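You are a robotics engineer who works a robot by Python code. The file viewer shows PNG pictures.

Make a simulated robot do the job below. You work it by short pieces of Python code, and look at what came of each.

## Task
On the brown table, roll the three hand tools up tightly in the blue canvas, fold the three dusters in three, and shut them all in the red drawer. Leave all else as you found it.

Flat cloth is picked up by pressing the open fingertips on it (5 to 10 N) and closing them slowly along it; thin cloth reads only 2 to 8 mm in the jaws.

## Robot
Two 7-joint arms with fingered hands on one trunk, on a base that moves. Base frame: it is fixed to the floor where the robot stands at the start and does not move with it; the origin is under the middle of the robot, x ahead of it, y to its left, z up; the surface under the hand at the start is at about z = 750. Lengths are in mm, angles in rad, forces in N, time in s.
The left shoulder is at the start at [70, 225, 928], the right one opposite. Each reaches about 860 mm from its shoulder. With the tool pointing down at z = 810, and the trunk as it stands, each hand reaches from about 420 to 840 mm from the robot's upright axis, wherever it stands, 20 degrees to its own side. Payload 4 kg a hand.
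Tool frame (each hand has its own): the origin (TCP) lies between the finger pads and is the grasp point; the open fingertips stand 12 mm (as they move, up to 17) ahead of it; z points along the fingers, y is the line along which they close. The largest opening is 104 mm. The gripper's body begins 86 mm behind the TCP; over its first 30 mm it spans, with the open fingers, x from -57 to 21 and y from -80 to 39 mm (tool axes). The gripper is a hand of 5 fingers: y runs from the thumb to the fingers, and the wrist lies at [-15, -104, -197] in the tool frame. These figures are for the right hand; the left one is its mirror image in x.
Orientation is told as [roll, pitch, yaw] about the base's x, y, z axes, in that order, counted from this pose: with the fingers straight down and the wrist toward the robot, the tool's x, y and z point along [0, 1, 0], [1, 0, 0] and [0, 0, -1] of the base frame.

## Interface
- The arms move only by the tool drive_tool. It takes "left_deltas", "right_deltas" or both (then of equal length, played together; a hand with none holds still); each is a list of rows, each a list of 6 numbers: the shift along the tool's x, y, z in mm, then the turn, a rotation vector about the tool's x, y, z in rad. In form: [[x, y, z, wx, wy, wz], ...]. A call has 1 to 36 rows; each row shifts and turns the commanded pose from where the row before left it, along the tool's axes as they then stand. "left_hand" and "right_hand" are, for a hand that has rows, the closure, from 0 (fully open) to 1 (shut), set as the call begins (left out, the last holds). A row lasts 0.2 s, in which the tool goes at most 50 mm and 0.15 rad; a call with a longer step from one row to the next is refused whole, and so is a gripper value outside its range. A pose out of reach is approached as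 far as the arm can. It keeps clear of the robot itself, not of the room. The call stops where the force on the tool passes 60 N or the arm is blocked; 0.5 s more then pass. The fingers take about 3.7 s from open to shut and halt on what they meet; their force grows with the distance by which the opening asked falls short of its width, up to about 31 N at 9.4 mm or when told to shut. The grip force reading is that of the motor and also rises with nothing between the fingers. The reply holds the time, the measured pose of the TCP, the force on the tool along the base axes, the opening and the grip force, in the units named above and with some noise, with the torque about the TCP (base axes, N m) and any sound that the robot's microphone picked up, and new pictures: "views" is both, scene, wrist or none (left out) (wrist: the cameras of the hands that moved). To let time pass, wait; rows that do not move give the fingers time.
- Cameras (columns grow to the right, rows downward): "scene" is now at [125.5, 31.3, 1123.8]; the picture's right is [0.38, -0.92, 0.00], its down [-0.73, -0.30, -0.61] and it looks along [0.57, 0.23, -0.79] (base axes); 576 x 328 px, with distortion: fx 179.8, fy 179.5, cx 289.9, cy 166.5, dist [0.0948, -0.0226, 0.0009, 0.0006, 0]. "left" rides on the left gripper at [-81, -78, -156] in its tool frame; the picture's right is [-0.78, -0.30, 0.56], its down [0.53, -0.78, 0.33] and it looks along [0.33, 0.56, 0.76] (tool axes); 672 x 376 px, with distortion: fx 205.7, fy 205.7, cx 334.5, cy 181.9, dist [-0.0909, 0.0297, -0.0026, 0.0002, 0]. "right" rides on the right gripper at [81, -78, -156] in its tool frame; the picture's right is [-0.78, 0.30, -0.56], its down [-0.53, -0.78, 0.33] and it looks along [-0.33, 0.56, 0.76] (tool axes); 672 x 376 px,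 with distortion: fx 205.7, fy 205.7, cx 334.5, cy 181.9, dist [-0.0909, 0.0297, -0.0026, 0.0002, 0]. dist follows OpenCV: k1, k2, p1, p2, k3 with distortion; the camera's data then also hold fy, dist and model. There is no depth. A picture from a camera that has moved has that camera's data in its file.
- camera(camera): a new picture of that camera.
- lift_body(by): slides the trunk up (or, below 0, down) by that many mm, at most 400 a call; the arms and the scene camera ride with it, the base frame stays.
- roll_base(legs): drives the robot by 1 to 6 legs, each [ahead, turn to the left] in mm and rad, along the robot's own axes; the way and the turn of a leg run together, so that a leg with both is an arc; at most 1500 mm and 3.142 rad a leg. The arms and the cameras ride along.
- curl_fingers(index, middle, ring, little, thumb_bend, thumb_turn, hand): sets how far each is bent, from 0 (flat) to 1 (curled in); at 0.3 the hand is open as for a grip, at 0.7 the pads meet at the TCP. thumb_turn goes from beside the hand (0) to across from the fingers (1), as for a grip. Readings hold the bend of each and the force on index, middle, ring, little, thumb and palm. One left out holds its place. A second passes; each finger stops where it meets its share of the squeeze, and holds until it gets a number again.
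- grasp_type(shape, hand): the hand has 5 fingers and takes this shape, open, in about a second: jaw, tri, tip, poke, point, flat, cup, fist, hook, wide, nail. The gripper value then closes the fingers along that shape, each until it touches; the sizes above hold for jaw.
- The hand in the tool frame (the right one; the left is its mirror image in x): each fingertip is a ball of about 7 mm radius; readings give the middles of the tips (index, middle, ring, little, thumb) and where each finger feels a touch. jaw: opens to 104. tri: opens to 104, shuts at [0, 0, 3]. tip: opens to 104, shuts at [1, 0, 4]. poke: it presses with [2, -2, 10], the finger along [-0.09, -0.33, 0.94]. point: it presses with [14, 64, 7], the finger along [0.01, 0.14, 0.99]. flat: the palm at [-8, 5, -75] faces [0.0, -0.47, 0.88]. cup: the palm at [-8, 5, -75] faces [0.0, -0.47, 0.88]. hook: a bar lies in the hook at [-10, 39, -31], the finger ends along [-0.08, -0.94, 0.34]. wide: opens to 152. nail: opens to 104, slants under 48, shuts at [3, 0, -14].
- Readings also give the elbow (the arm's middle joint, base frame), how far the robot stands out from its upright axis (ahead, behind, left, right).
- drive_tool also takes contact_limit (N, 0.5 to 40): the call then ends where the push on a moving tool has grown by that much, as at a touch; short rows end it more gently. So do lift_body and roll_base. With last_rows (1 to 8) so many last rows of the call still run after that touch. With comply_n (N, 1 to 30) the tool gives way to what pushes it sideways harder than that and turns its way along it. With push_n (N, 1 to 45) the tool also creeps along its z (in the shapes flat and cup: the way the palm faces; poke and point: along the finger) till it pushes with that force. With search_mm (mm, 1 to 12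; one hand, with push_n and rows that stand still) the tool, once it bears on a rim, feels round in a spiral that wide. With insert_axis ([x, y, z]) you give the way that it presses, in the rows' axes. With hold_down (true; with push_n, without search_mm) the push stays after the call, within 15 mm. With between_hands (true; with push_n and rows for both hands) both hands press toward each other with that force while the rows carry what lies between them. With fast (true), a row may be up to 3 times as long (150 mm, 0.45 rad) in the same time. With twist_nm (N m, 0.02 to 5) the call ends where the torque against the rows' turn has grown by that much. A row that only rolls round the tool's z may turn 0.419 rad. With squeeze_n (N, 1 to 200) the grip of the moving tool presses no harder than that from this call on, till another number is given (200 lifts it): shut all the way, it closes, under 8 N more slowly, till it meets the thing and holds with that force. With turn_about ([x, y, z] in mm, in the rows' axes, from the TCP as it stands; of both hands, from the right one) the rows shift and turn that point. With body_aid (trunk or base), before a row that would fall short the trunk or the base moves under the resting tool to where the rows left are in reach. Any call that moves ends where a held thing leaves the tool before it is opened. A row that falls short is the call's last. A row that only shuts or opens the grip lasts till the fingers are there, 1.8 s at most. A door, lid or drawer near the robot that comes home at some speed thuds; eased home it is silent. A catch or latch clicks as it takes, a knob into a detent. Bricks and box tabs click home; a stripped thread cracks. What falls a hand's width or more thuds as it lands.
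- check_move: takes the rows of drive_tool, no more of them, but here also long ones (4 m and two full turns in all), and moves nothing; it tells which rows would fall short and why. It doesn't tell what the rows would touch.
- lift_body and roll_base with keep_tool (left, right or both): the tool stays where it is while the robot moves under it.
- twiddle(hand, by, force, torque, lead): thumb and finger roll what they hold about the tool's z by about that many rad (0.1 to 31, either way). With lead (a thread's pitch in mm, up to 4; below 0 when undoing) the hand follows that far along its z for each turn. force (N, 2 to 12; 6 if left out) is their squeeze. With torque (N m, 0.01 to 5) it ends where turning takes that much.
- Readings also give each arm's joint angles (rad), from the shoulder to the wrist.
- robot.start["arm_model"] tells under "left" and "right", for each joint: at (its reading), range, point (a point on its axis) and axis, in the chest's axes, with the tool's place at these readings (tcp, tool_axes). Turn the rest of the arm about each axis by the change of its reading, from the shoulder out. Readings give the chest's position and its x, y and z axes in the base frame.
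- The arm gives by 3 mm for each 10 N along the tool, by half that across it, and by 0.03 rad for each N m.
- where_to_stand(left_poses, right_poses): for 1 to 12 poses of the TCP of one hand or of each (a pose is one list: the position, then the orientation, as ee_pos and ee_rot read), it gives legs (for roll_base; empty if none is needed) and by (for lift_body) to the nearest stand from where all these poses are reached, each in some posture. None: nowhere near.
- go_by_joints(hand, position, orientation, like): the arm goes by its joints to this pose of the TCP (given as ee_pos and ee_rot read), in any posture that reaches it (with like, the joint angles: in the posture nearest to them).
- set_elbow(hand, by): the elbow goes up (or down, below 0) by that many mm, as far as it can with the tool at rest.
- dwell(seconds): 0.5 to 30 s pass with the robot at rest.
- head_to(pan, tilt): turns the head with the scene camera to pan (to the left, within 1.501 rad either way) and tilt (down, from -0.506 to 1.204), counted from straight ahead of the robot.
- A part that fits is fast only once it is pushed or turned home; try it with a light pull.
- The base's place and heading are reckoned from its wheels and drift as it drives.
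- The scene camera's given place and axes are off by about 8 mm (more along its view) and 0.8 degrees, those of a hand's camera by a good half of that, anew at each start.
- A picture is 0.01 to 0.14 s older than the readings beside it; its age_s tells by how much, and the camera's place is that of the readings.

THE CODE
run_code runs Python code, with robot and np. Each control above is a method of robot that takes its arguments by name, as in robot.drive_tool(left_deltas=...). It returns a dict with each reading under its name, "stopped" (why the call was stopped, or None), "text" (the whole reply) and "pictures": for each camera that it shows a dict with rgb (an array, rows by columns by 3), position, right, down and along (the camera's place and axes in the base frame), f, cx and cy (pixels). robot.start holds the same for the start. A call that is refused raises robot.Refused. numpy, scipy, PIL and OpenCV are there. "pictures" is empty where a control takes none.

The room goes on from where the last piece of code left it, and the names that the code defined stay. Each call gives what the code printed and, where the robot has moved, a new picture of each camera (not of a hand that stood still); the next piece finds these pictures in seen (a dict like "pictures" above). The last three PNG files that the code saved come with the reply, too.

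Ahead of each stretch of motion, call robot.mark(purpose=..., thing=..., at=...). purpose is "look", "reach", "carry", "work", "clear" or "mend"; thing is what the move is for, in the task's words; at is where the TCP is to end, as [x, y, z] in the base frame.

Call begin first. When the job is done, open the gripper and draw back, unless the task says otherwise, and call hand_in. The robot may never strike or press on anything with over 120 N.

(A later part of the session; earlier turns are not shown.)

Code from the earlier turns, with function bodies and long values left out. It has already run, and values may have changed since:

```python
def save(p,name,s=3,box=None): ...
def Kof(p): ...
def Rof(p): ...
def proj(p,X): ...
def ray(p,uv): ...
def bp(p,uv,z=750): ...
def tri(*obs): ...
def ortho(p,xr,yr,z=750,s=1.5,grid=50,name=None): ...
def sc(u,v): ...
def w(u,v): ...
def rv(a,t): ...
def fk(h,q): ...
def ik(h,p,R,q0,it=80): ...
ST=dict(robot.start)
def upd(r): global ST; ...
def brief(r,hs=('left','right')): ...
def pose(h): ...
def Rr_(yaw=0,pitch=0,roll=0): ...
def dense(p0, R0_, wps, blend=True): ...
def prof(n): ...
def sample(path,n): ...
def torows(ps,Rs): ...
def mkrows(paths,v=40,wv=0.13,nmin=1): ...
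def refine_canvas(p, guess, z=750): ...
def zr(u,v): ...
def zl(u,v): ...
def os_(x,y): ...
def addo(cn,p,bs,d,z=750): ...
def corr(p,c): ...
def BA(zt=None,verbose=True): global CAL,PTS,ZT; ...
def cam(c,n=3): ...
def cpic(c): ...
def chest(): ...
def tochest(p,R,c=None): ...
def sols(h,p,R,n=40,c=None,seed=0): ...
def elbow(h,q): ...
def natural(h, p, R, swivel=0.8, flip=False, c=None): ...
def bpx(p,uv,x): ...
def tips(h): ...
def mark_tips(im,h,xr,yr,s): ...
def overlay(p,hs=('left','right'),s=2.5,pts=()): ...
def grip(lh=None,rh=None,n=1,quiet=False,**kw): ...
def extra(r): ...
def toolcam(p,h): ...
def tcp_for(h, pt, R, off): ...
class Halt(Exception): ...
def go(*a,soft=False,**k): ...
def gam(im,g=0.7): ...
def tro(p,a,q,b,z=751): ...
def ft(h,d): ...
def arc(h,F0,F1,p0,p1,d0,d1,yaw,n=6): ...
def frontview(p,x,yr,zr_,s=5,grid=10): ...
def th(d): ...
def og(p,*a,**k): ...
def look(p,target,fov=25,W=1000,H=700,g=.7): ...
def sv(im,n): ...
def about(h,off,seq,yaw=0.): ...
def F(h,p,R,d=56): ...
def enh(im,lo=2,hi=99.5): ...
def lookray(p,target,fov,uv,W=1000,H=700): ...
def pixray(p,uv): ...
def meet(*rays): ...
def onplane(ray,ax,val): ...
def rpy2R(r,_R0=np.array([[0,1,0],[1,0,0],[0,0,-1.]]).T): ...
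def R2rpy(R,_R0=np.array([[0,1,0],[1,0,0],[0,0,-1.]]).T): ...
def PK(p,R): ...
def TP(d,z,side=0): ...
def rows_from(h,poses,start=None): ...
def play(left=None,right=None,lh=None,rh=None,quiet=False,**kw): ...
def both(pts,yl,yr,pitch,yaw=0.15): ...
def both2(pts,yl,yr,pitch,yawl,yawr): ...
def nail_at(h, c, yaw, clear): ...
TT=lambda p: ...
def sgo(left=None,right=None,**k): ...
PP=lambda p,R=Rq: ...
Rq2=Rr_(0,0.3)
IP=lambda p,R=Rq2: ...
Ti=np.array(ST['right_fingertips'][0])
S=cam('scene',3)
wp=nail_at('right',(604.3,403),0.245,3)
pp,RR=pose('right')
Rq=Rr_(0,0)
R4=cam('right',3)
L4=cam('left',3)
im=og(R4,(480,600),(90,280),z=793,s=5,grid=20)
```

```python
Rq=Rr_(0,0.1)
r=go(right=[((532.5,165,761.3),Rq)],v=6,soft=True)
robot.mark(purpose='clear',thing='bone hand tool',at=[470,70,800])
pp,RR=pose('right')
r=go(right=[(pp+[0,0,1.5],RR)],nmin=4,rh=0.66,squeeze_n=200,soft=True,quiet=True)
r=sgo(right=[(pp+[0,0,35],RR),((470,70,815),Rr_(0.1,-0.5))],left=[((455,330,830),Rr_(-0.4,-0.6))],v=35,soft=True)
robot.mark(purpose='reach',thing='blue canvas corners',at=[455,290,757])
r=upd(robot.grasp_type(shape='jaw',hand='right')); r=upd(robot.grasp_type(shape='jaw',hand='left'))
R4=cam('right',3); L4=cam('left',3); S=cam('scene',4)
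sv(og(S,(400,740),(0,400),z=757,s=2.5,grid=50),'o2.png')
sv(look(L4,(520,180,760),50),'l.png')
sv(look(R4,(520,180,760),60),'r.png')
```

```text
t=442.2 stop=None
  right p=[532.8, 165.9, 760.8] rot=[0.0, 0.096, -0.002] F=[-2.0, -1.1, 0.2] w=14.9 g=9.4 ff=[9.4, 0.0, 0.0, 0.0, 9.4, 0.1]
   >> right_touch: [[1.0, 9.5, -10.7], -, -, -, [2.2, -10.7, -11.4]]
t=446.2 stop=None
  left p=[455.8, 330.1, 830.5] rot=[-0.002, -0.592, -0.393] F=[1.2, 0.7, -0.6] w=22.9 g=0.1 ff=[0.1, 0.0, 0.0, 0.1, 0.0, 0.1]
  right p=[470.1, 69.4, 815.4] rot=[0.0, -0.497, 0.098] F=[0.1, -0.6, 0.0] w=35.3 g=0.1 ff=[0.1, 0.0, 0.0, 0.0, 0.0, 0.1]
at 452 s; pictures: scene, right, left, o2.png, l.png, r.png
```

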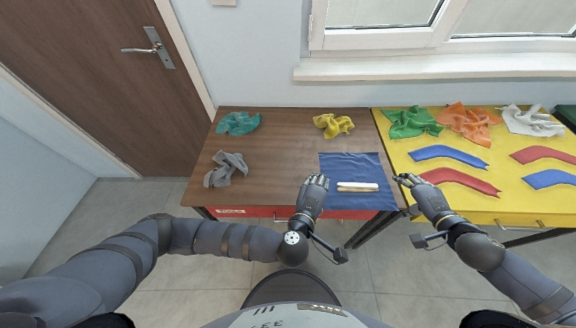

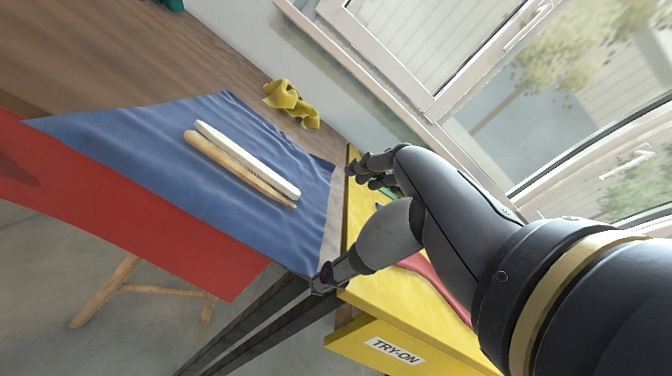

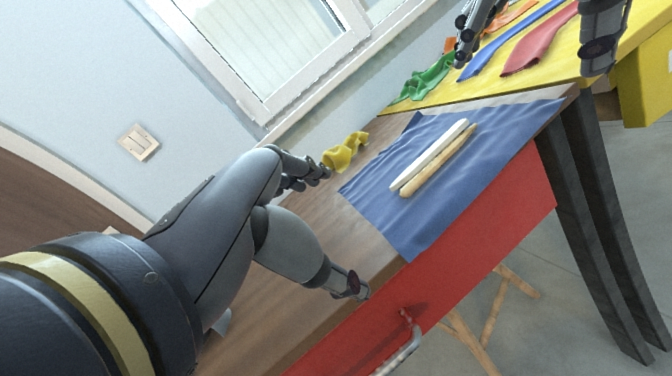

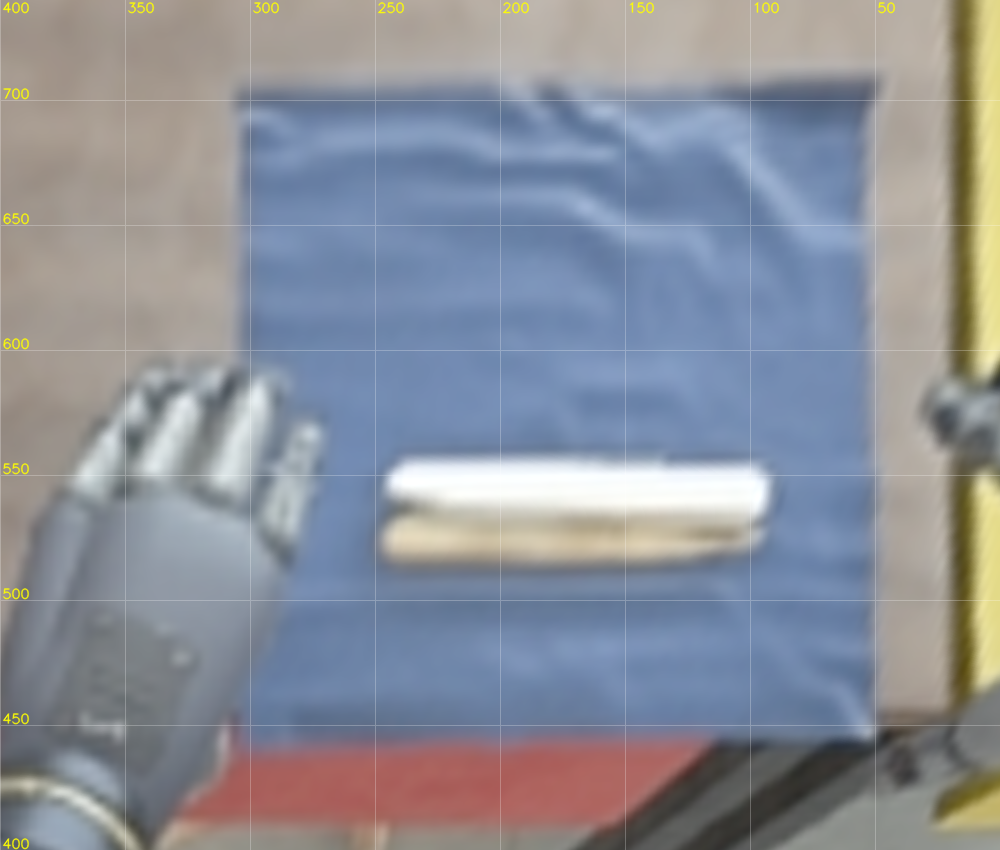

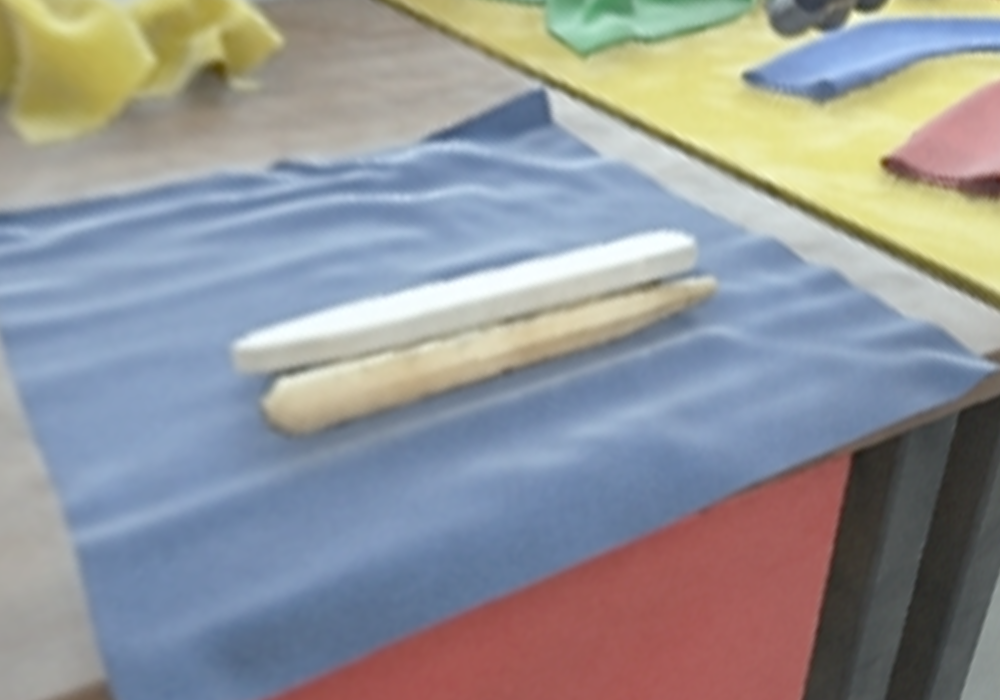

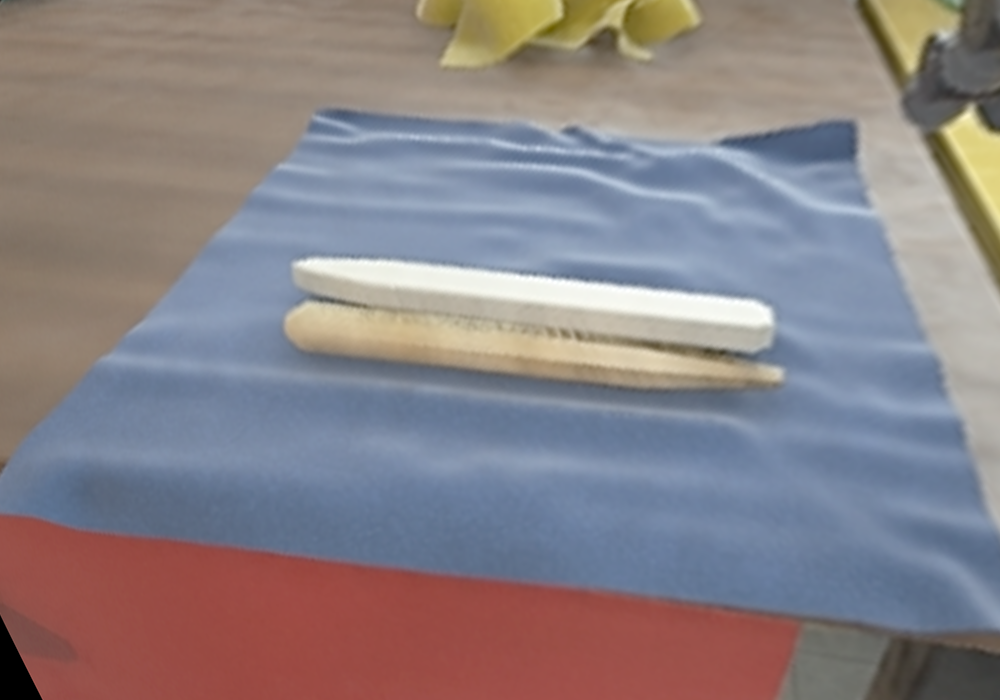

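```python
RL=Rr_(-0.38,-0.6); RRr=Rr_(0.1,-0.6)
FL=np.array([483,288,764.]); FR=np.array([485,66,764.])
wl=[F('left',FL+[-25,12,35],RL,45),F('left',FL+[-16,4,2],RL,45),F('left',FL,RL,45)]
wr=[F('right',FR+[-25,0,35],RRr,45),F('right',FR+[-16,0,2],RRr,45),F('right',FR,RRr,45)]
# thumbs must pass outside the overhang first
for h,w in(('left',wl),('right',wr)): print([ (p+R@th(45)).round(0) for p,R in w])
def arcW(pts,pitch,yl,yr,yawl,yawr,roll):
    L=[];Rr=[]
    g=lambda v,i: v[i] if hasattr(v,'__len__') else v
    for i,(x,z) in enumerate(pts):
        L.append(((x,g(yl,i),z),Rr_(g(yawl,i),g(pitch,i),-g(roll,i)))); Rr.append(((x,g(yr,i),z),Rr_(g(yawr,i),g(pitch,i),g(roll,i))))
    return dict(left=L,right=Rr)
A=arcW([(462,787),(490,806),(515,808),(535,797),(544,775)],[-0.5,-0.3,-0.05,0.2,0.35],290,64,[-0.38,-0.35,-0.3,-0.25,-0.2],0.1,[0,0.05,0.12,0.2,0.25])
go(left=wl+A['left'],right=wr+A['right'],check=True)
```

```text
[array([422., 312., 775.]), array([431., 304., 742.]), array([447., 300., 740.])]
[array([422.,  65., 775.]), array([431.,  65., 742.]), array([447.,  65., 740.])]
12 rows: every row is in reach
left fingertips at the last pose, as now bent (base frame): [[595.0, 273.0, 754.0], [598.0, 289.0, 749.0], [602.0, 305.0, 748.0], [608.0, 324.0, 763.0], [489.0, 301.0, 794.0]]
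right fingertips at the last pose, as now bent (base frame): [[598.0, 77.0, 754.0], [598.0, 60.0, 749.0], [600.0, 44.0, 747.0], [605.0, 24.0, 763.0], [487.0, 59.0, 794.0]]
at 454 s; pictures: scene
```

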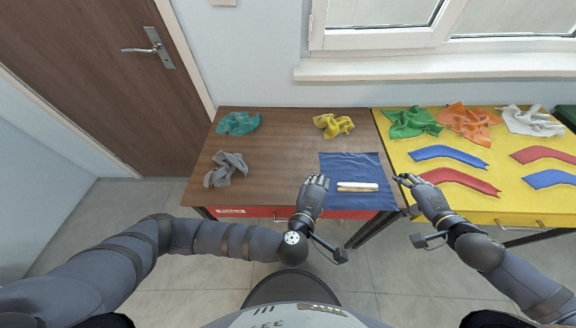

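```python
FL=np.array([490,285,763.]); FR=np.array([492,67,763.])
wl=[F('left',FL+[-25,12,35],RL,56),F('left',FL+[-18,5,0],RL,56),F('left',FL,RL,56)]
wr=[F('right',FR+[-25,0,35],RRr,56),F('right',FR+[-18,0,0],RRr,56),F('right',FR,RRr,56)]
robot.mark(purpose='reach',thing='blue canvas corners',at=[451,290,757])
r=sgo(left=[F('left',FL+[-25,12,45],RL,56)],right=[F('right',FR+[-25,0,45],RRr,56)],nmin=11,lh=0.61,rh=0.61,quiet=True)
r=sgo(left=wl[1:],right=wr[1:],v=14,quiet=True)
print(tips('left').round(0),tips('right').round(0))
FL2=np.array([458,289,757.2]); FR2=np.array([459,65,757.2])
pl=[];pr=[]
for i in range(1,11):
    d=max(56-5.6*i,15); s=(56-d)/41
    dz=np.array([0,0,5.8*np.clip((0.78-s)/0.2,0,1)])
    a=FL+(FL2-FL)*s; a[2]=757.2; b=FR+(FR2-FR)*s; b[2]=757.2
    pl.append(F('left',a+dz,RL,d)); pr.append(F('right',b+dz,RRr,d))
r=play(left=pl,right=pr,lh=1.0,rh=1.0,squeeze_n=14)
L4=cam('left',3); R4=cam('right',3)
sv(look(L4,(470,240,760),70),'l.png')
sv(look(R4,(470,130,760),80),'r.png')
```

```text
[[486. 278. 763.]
 [494. 293. 765.]
 [497. 309. 768.]
 [498. 325. 779.]
 [446. 300. 733.]] [[491.  76. 763.]
 [493.  58. 764.]
 [494.  42. 766.]
 [490.  27. 779.]
 [445.  65. 732.]]
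t=462.0 stop=None
  left p=[448.5, 290.0, 757.6] rot=[0.005, -0.604, -0.382] F=[2.1, -0.3, 4.8] w=0.0 g=5.5 ff=[0.0, 0.0, 0.0, 0.1, 0.1, 0.0]
  right p=[450.7, 67.4, 759.2] rot=[0.007, -0.611, 0.098] F=[-0.3, -0.5, 5.9] w=0.0 g=13.3 ff=[0.0, 0.0, 0.0, 0.1, 0.0, 0.0]
   >> left_mean force: [2.15, 0.18, 3.61]
   >> right_mean force: [-0.8, 0.21, 3.7]
at 465 s; pictures: scene, right, left, l.png, r.png
```

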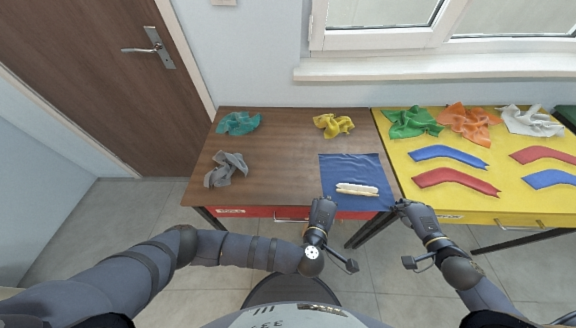

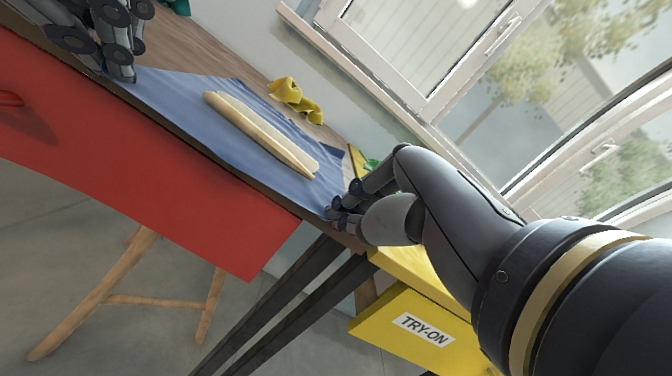

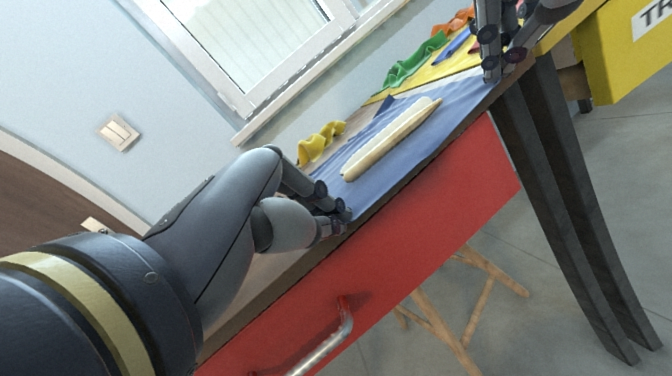

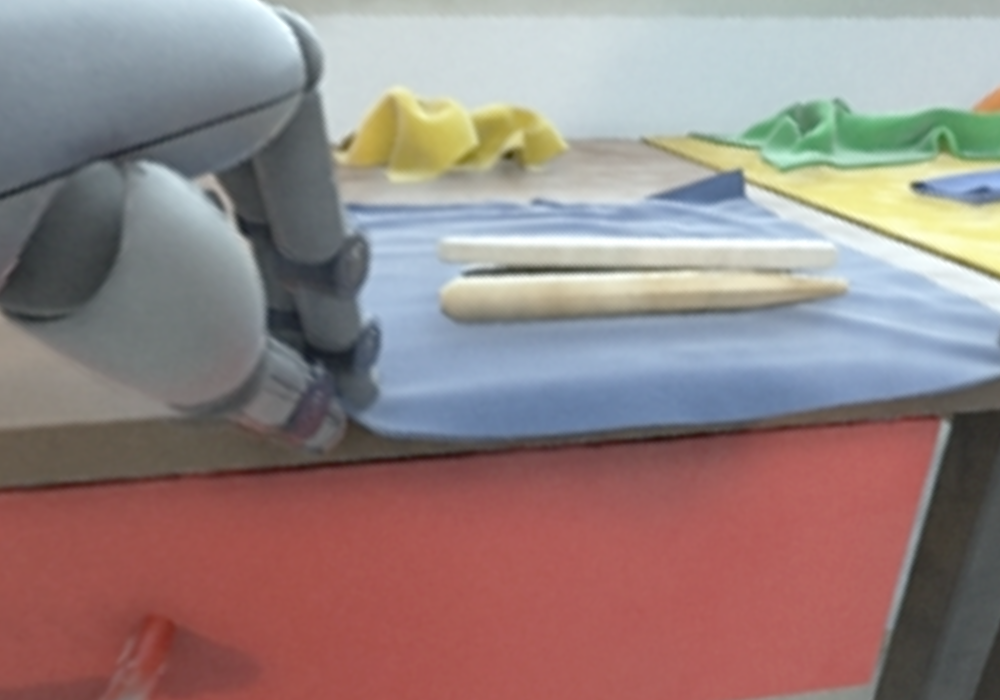

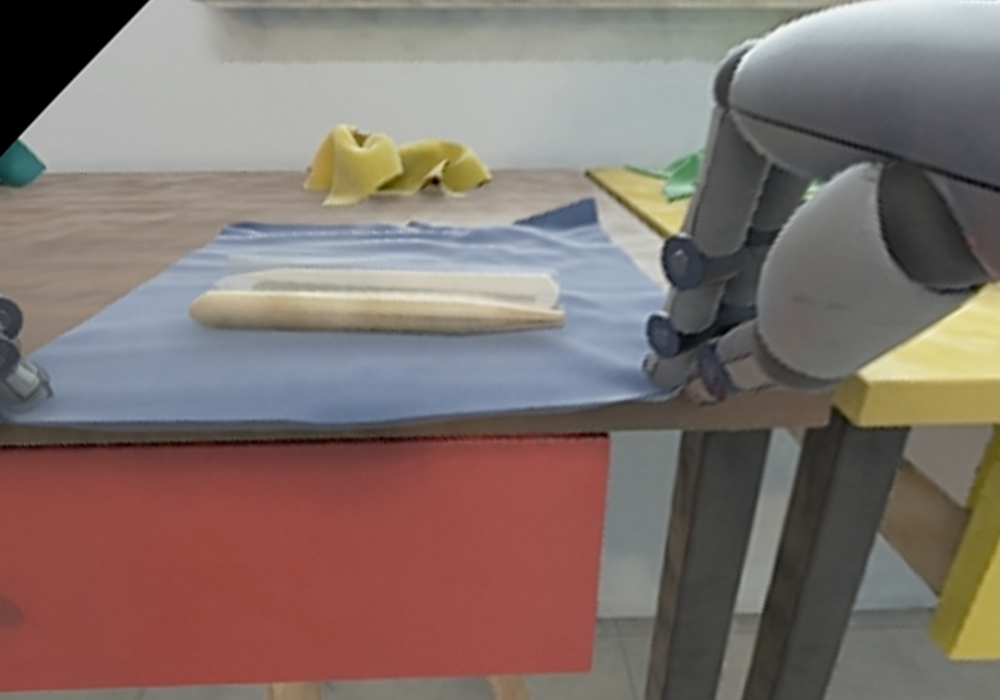

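```python
S=cam('scene',6); L4=cam('left',3); R4=cam('right',3)
sv(og(S,(420,640),(30,330),z=758,s=3.5,grid=20),'o2.png')
sv(look(L4,(530,175,760),35),'l.png')
sv(look(R4,(530,175,760),40),'r.png')
r=upd(robot.dwell(seconds=0.5)); brief(r); print(tips('left').round(0),tips('right').round(0))
```

```text
t=465.6 stop=None
  left p=[448.4, 290.3, 758.2] rot=[0.005, -0.606, -0.38] F=[2.4, 0.4, 4.7] w=0.0 g=14.3 ff=[0.0, 0.1, 0.1, 0.0, 0.0, 0.0]
  right p=[449.4, 68.3, 759.5] rot=[0.005, -0.607, 0.101] F=[-2.6, -0.5, 6.3] w=0.0 g=13.8 ff=[0.1, 0.0, 0.0, 0.1, 0.0, 0.0]
[[449. 279. 757.]
 [461. 297. 759.]
 [455. 317. 757.]
 [460. 332. 769.]
 [449. 292. 753.]] [[452.  79. 757.]
 [458.  57. 757.]
 [453.  42. 758.]
 [447.  26. 770.]
 [449.  66. 755.]]
at 466 s; pictures: scene, o2.png, l.png, r.png
```

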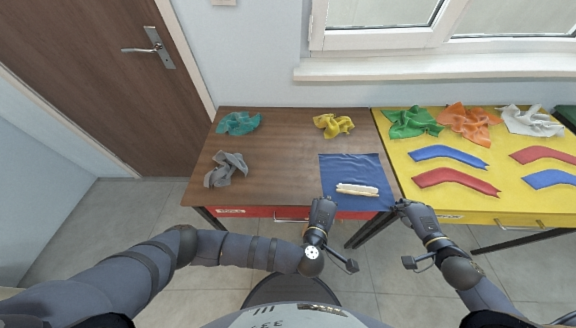

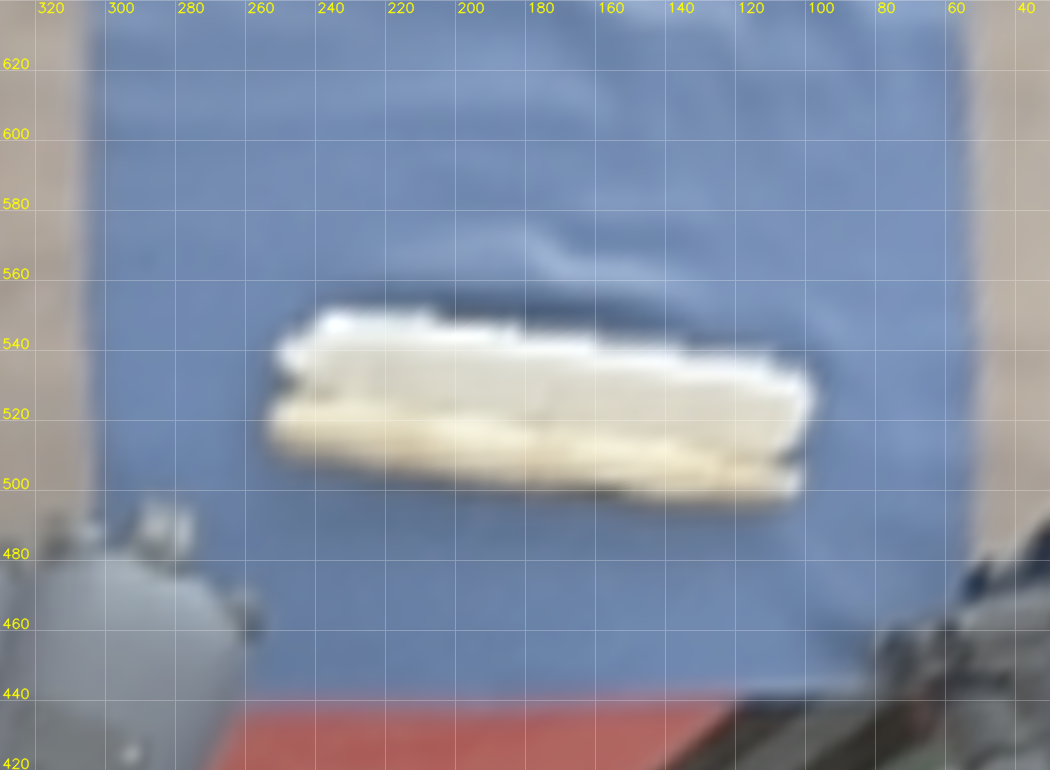

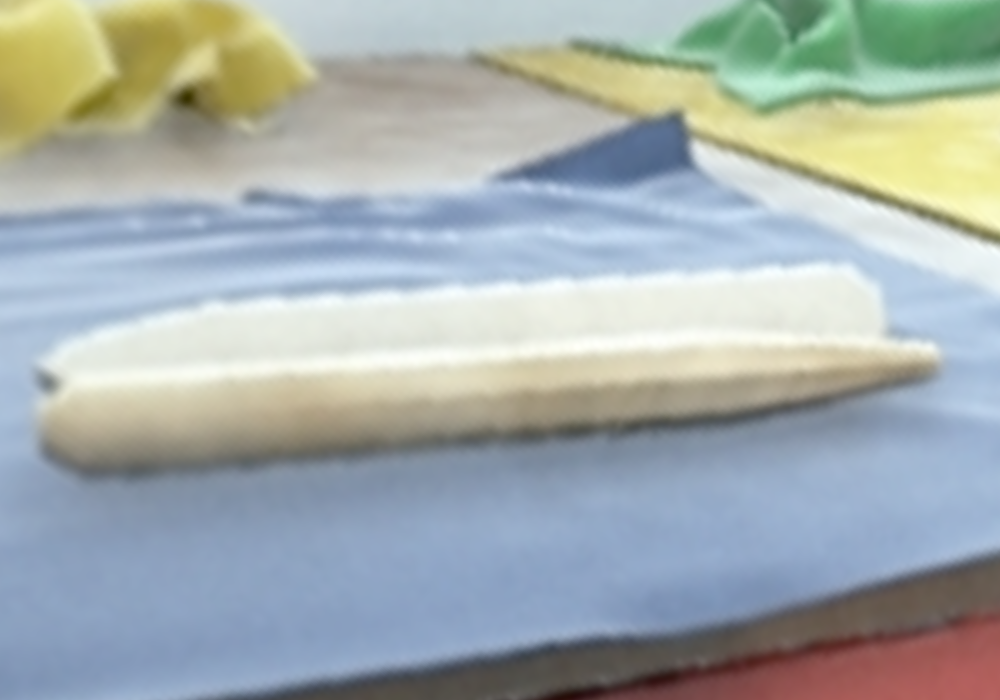

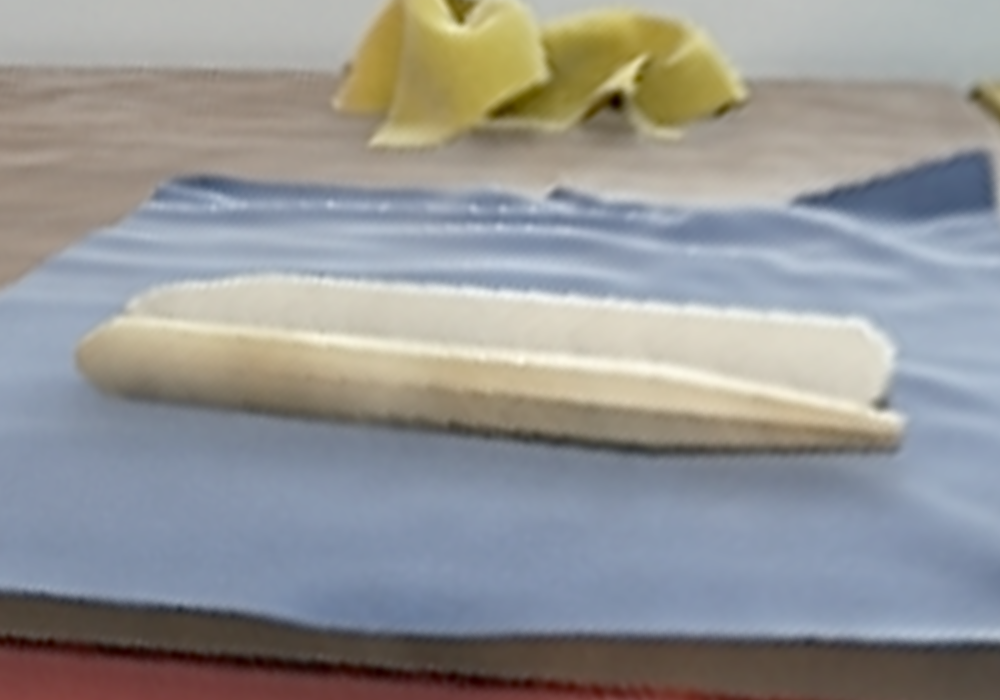

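```python
robot.mark(purpose='work',thing='blue canvas',at=[545,290,778])
A=arcW([(452,772),(467,795),(495,809),(522,805),(540,790)],[-0.58,-0.48,-0.25,0.0,0.25],291,66,[-0.38,-0.36,-0.32,-0.27,-0.22],0.1,[0,0.02,0.08,0.15,0.22])
r=sgo(**A,v=10,wv=0.08,soft=True)
S=cam('scene',3); L4=cam('left',3); R4=cam('right',3)
sv(look(L4,(525,180,765),70),'l.png')
sv(look(R4,(525,175,765),70),'r.png')
```

```text
t=471.9 stop=None
  left p=[541.1, 290.2, 787.5] rot=[-0.222, 0.257, -0.223] F=[1.7, -2.2, -0.3] w=0.0 g=14.0 ff=[0.1, 0.1, 0.0, 0.0, 0.1, 0.0]
  right p=[540.7, 65.0, 786.6] rot=[0.216, 0.255, 0.099] F=[-2.1, -1.0, -2.5] w=0.0 g=14.2 ff=[0.1, 0.0, 0.0, 0.0, 0.1, 0.0]
at 472 s; pictures: scene, right, left, l.png, r.png
```

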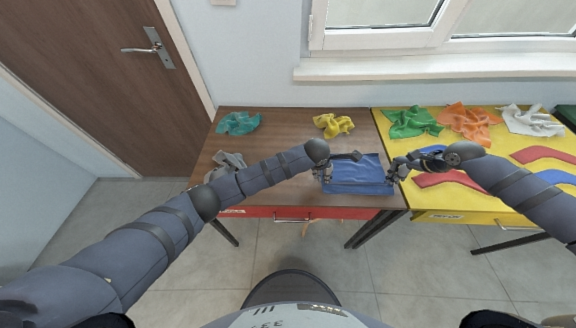

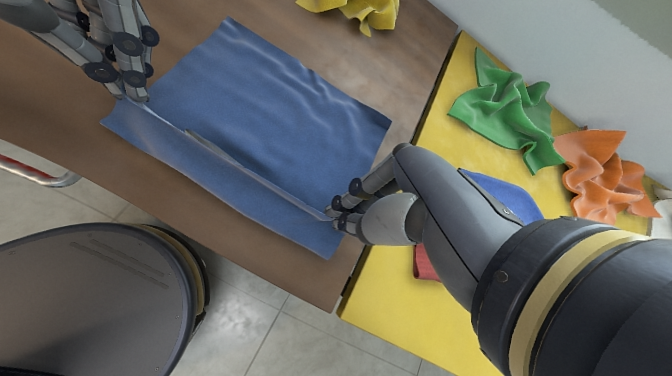

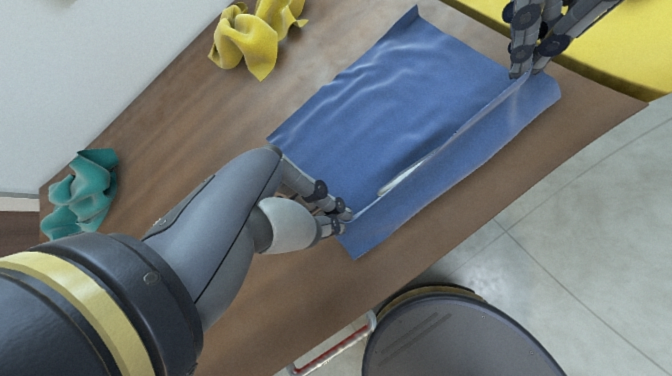

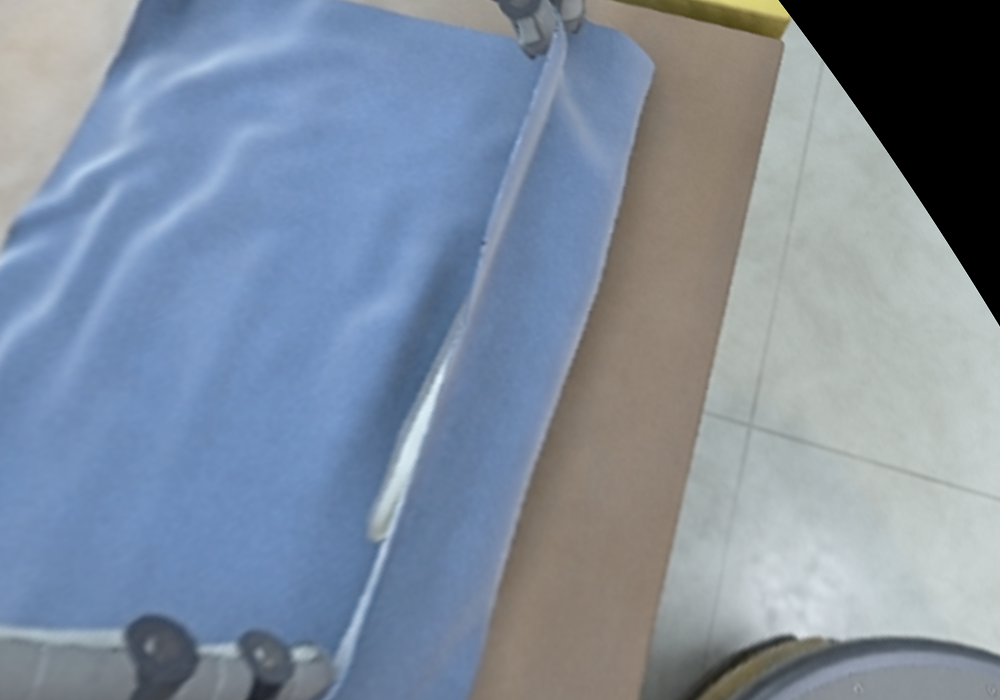

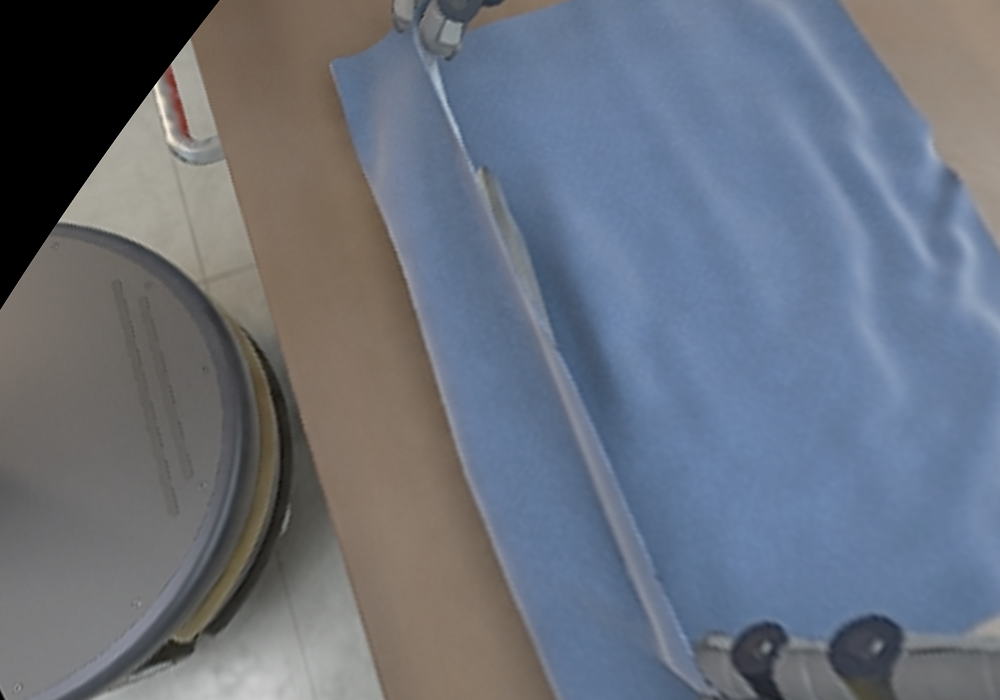

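```python
robot.mark(purpose='work',thing='blue canvas',at=[566,290,768])
A=arcW([(555,783),(565,775),(568,768)],[0.32,0.38,0.4],290,66,-0.2,0.1,[0.22,0.2,0.18])
r=sgo(**A,v=5,wv=0.05,soft=True)
S=cam('scene',3); L4=cam('left',3); R4=cam('right',3)
sv(look(L4,(545,180,765),70),'l.png')
sv(look(R4,(545,175,765),70),'r.png')
sv(og(S,(440,740),(20,340),z=762,s=3,grid=20),'o2.png')
print(tips('left').round(0),tips('right').round(0))
```

```text
t=474.6 stop=None
  left p=[567.7, 290.0, 768.0] rot=[-0.176, 0.398, -0.195] F=[1.6, -0.9, -0.4] w=0.0 g=14.2 ff=[0.0, 0.1, 0.1, 0.1, 0.0, 0.1]
  right p=[568.7, 65.6, 768.1] rot=[0.181, 0.398, 0.101] F=[-0.4, -0.2, 0.1] w=0.0 g=14.4 ff=[0.1, 0.0, 0.0, 0.1, 0.0, 0.0]
[[568. 279. 765.]
 [573. 299. 758.]
 [568. 317. 766.]
 [580. 333. 771.]
 [564. 292. 765.]] [[569.  76. 765.]
 [571.  55. 759.]
 [568.  40. 763.]
 [576.  23. 773.]
 [565.  63. 766.]]
at 478 s; pictures: scene, right, left, l.png, r.png, o2.png
```

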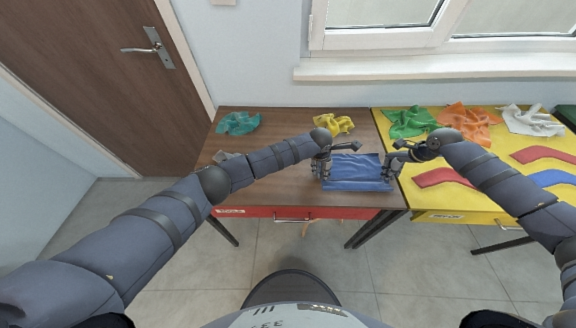

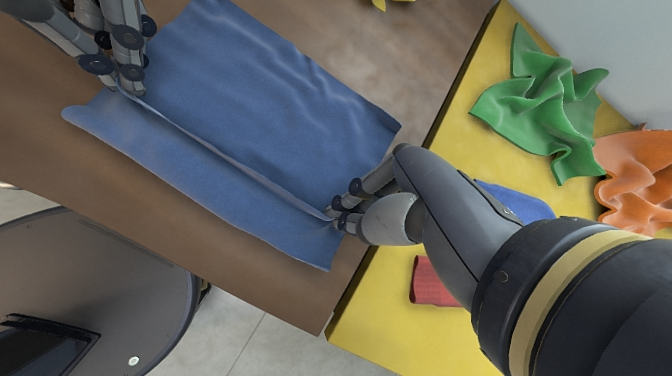

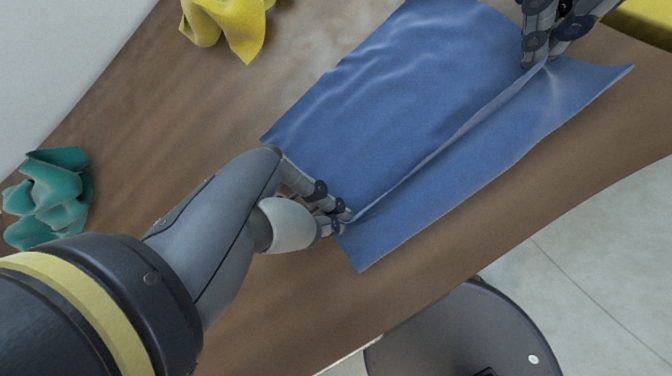

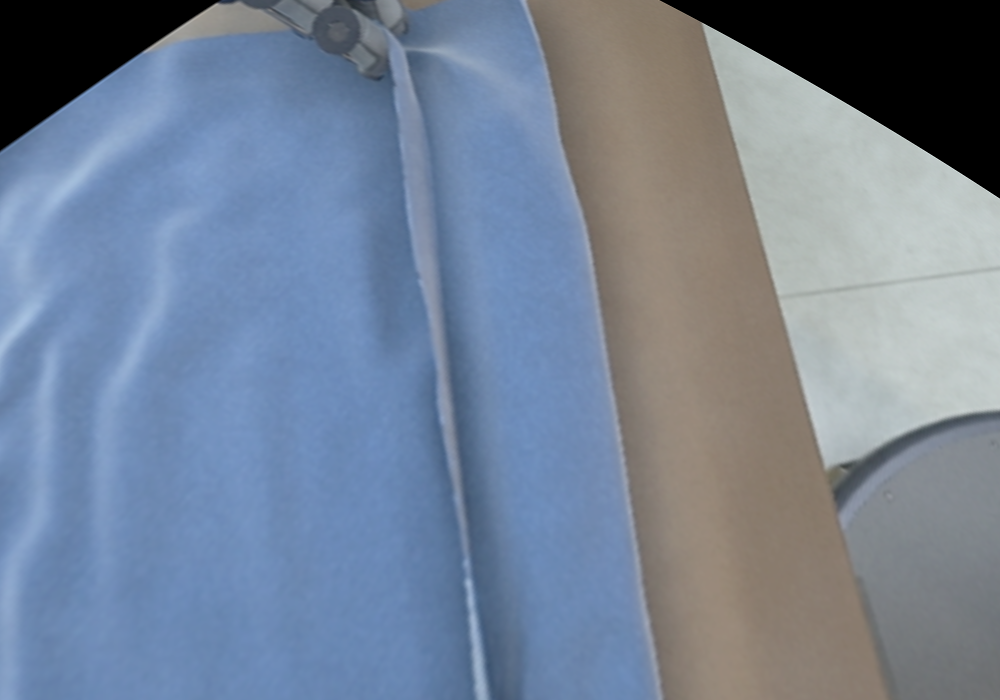

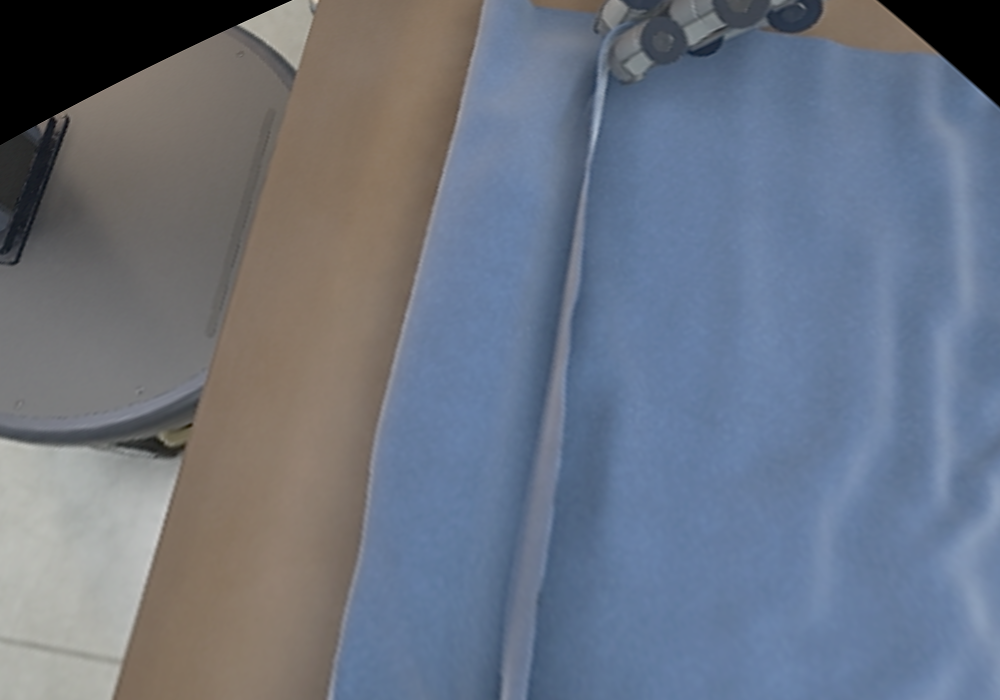

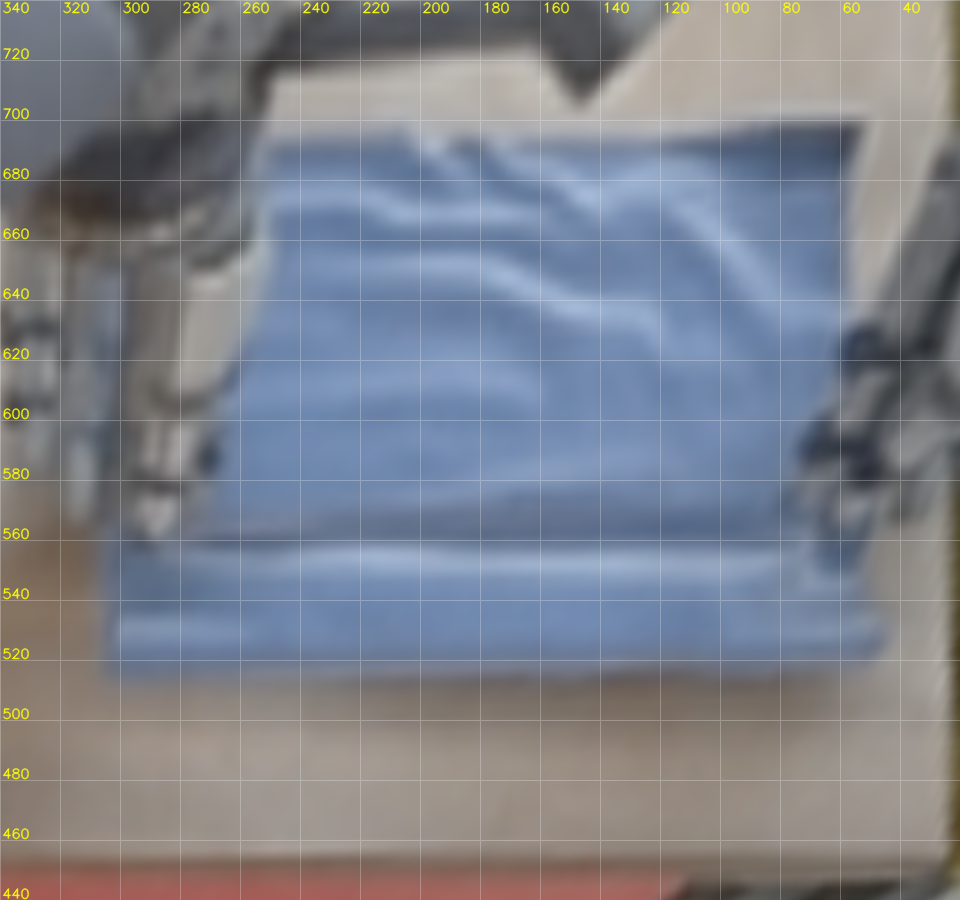

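```python
robot.mark(purpose='clear',thing='blue canvas',at=[560,400,800])
pl,Rl=pose('left'); pr,Rr2=pose('right')
r=go(left=[(pl+[5,0,3],Rl)],right=[(pr+[5,0,3],Rr2)],nmin=4,lh=0.86,rh=0.86,squeeze_n=200,soft=True,quiet=True)
r=sgo(left=[(pl+[8,14,14],Rl),(pl+[8,30,40],Rr_(-0.3,0.2,-0.1)),((590,420,805),Rr_(-1.1,-0.35))],right=[(pr+[8,-12,14],Rr2),(pr+[8,-20,40],Rr2),((590,90,830),Rr_(0.1,0.3,0.1))],v=30,soft=True)
S=cam('scene',4); L4=cam('left',4); R4=cam('right',3)
sv(look(L4,(545,240,762),40),'l.png')
sv(look(R4,(545,175,765),75),'r.png')
sv(og(S,(440,740),(20,340),z=762,s=3,grid=20),'o2.png')
```

```text
t=483.0 stop=None
  left p=[590.6, 420.4, 805.1] rot=[0.0, -0.351, -1.101] F=[0.5, 1.9, 0.5] w=17.1 g=0.1 ff=[0.0, 0.1, 0.1, 0.0, 0.0, 0.0]
  right p=[590.4, 90.5, 829.9] rot=[0.101, 0.302, 0.096] F=[-1.4, -0.6, -0.1] w=15.2 g=0.1 ff=[0.1, 0.0, 0.0, 0.0, 0.1, 0.0]
at 483 s; pictures: scene, right, left, l.png, r.png, o2.png
```

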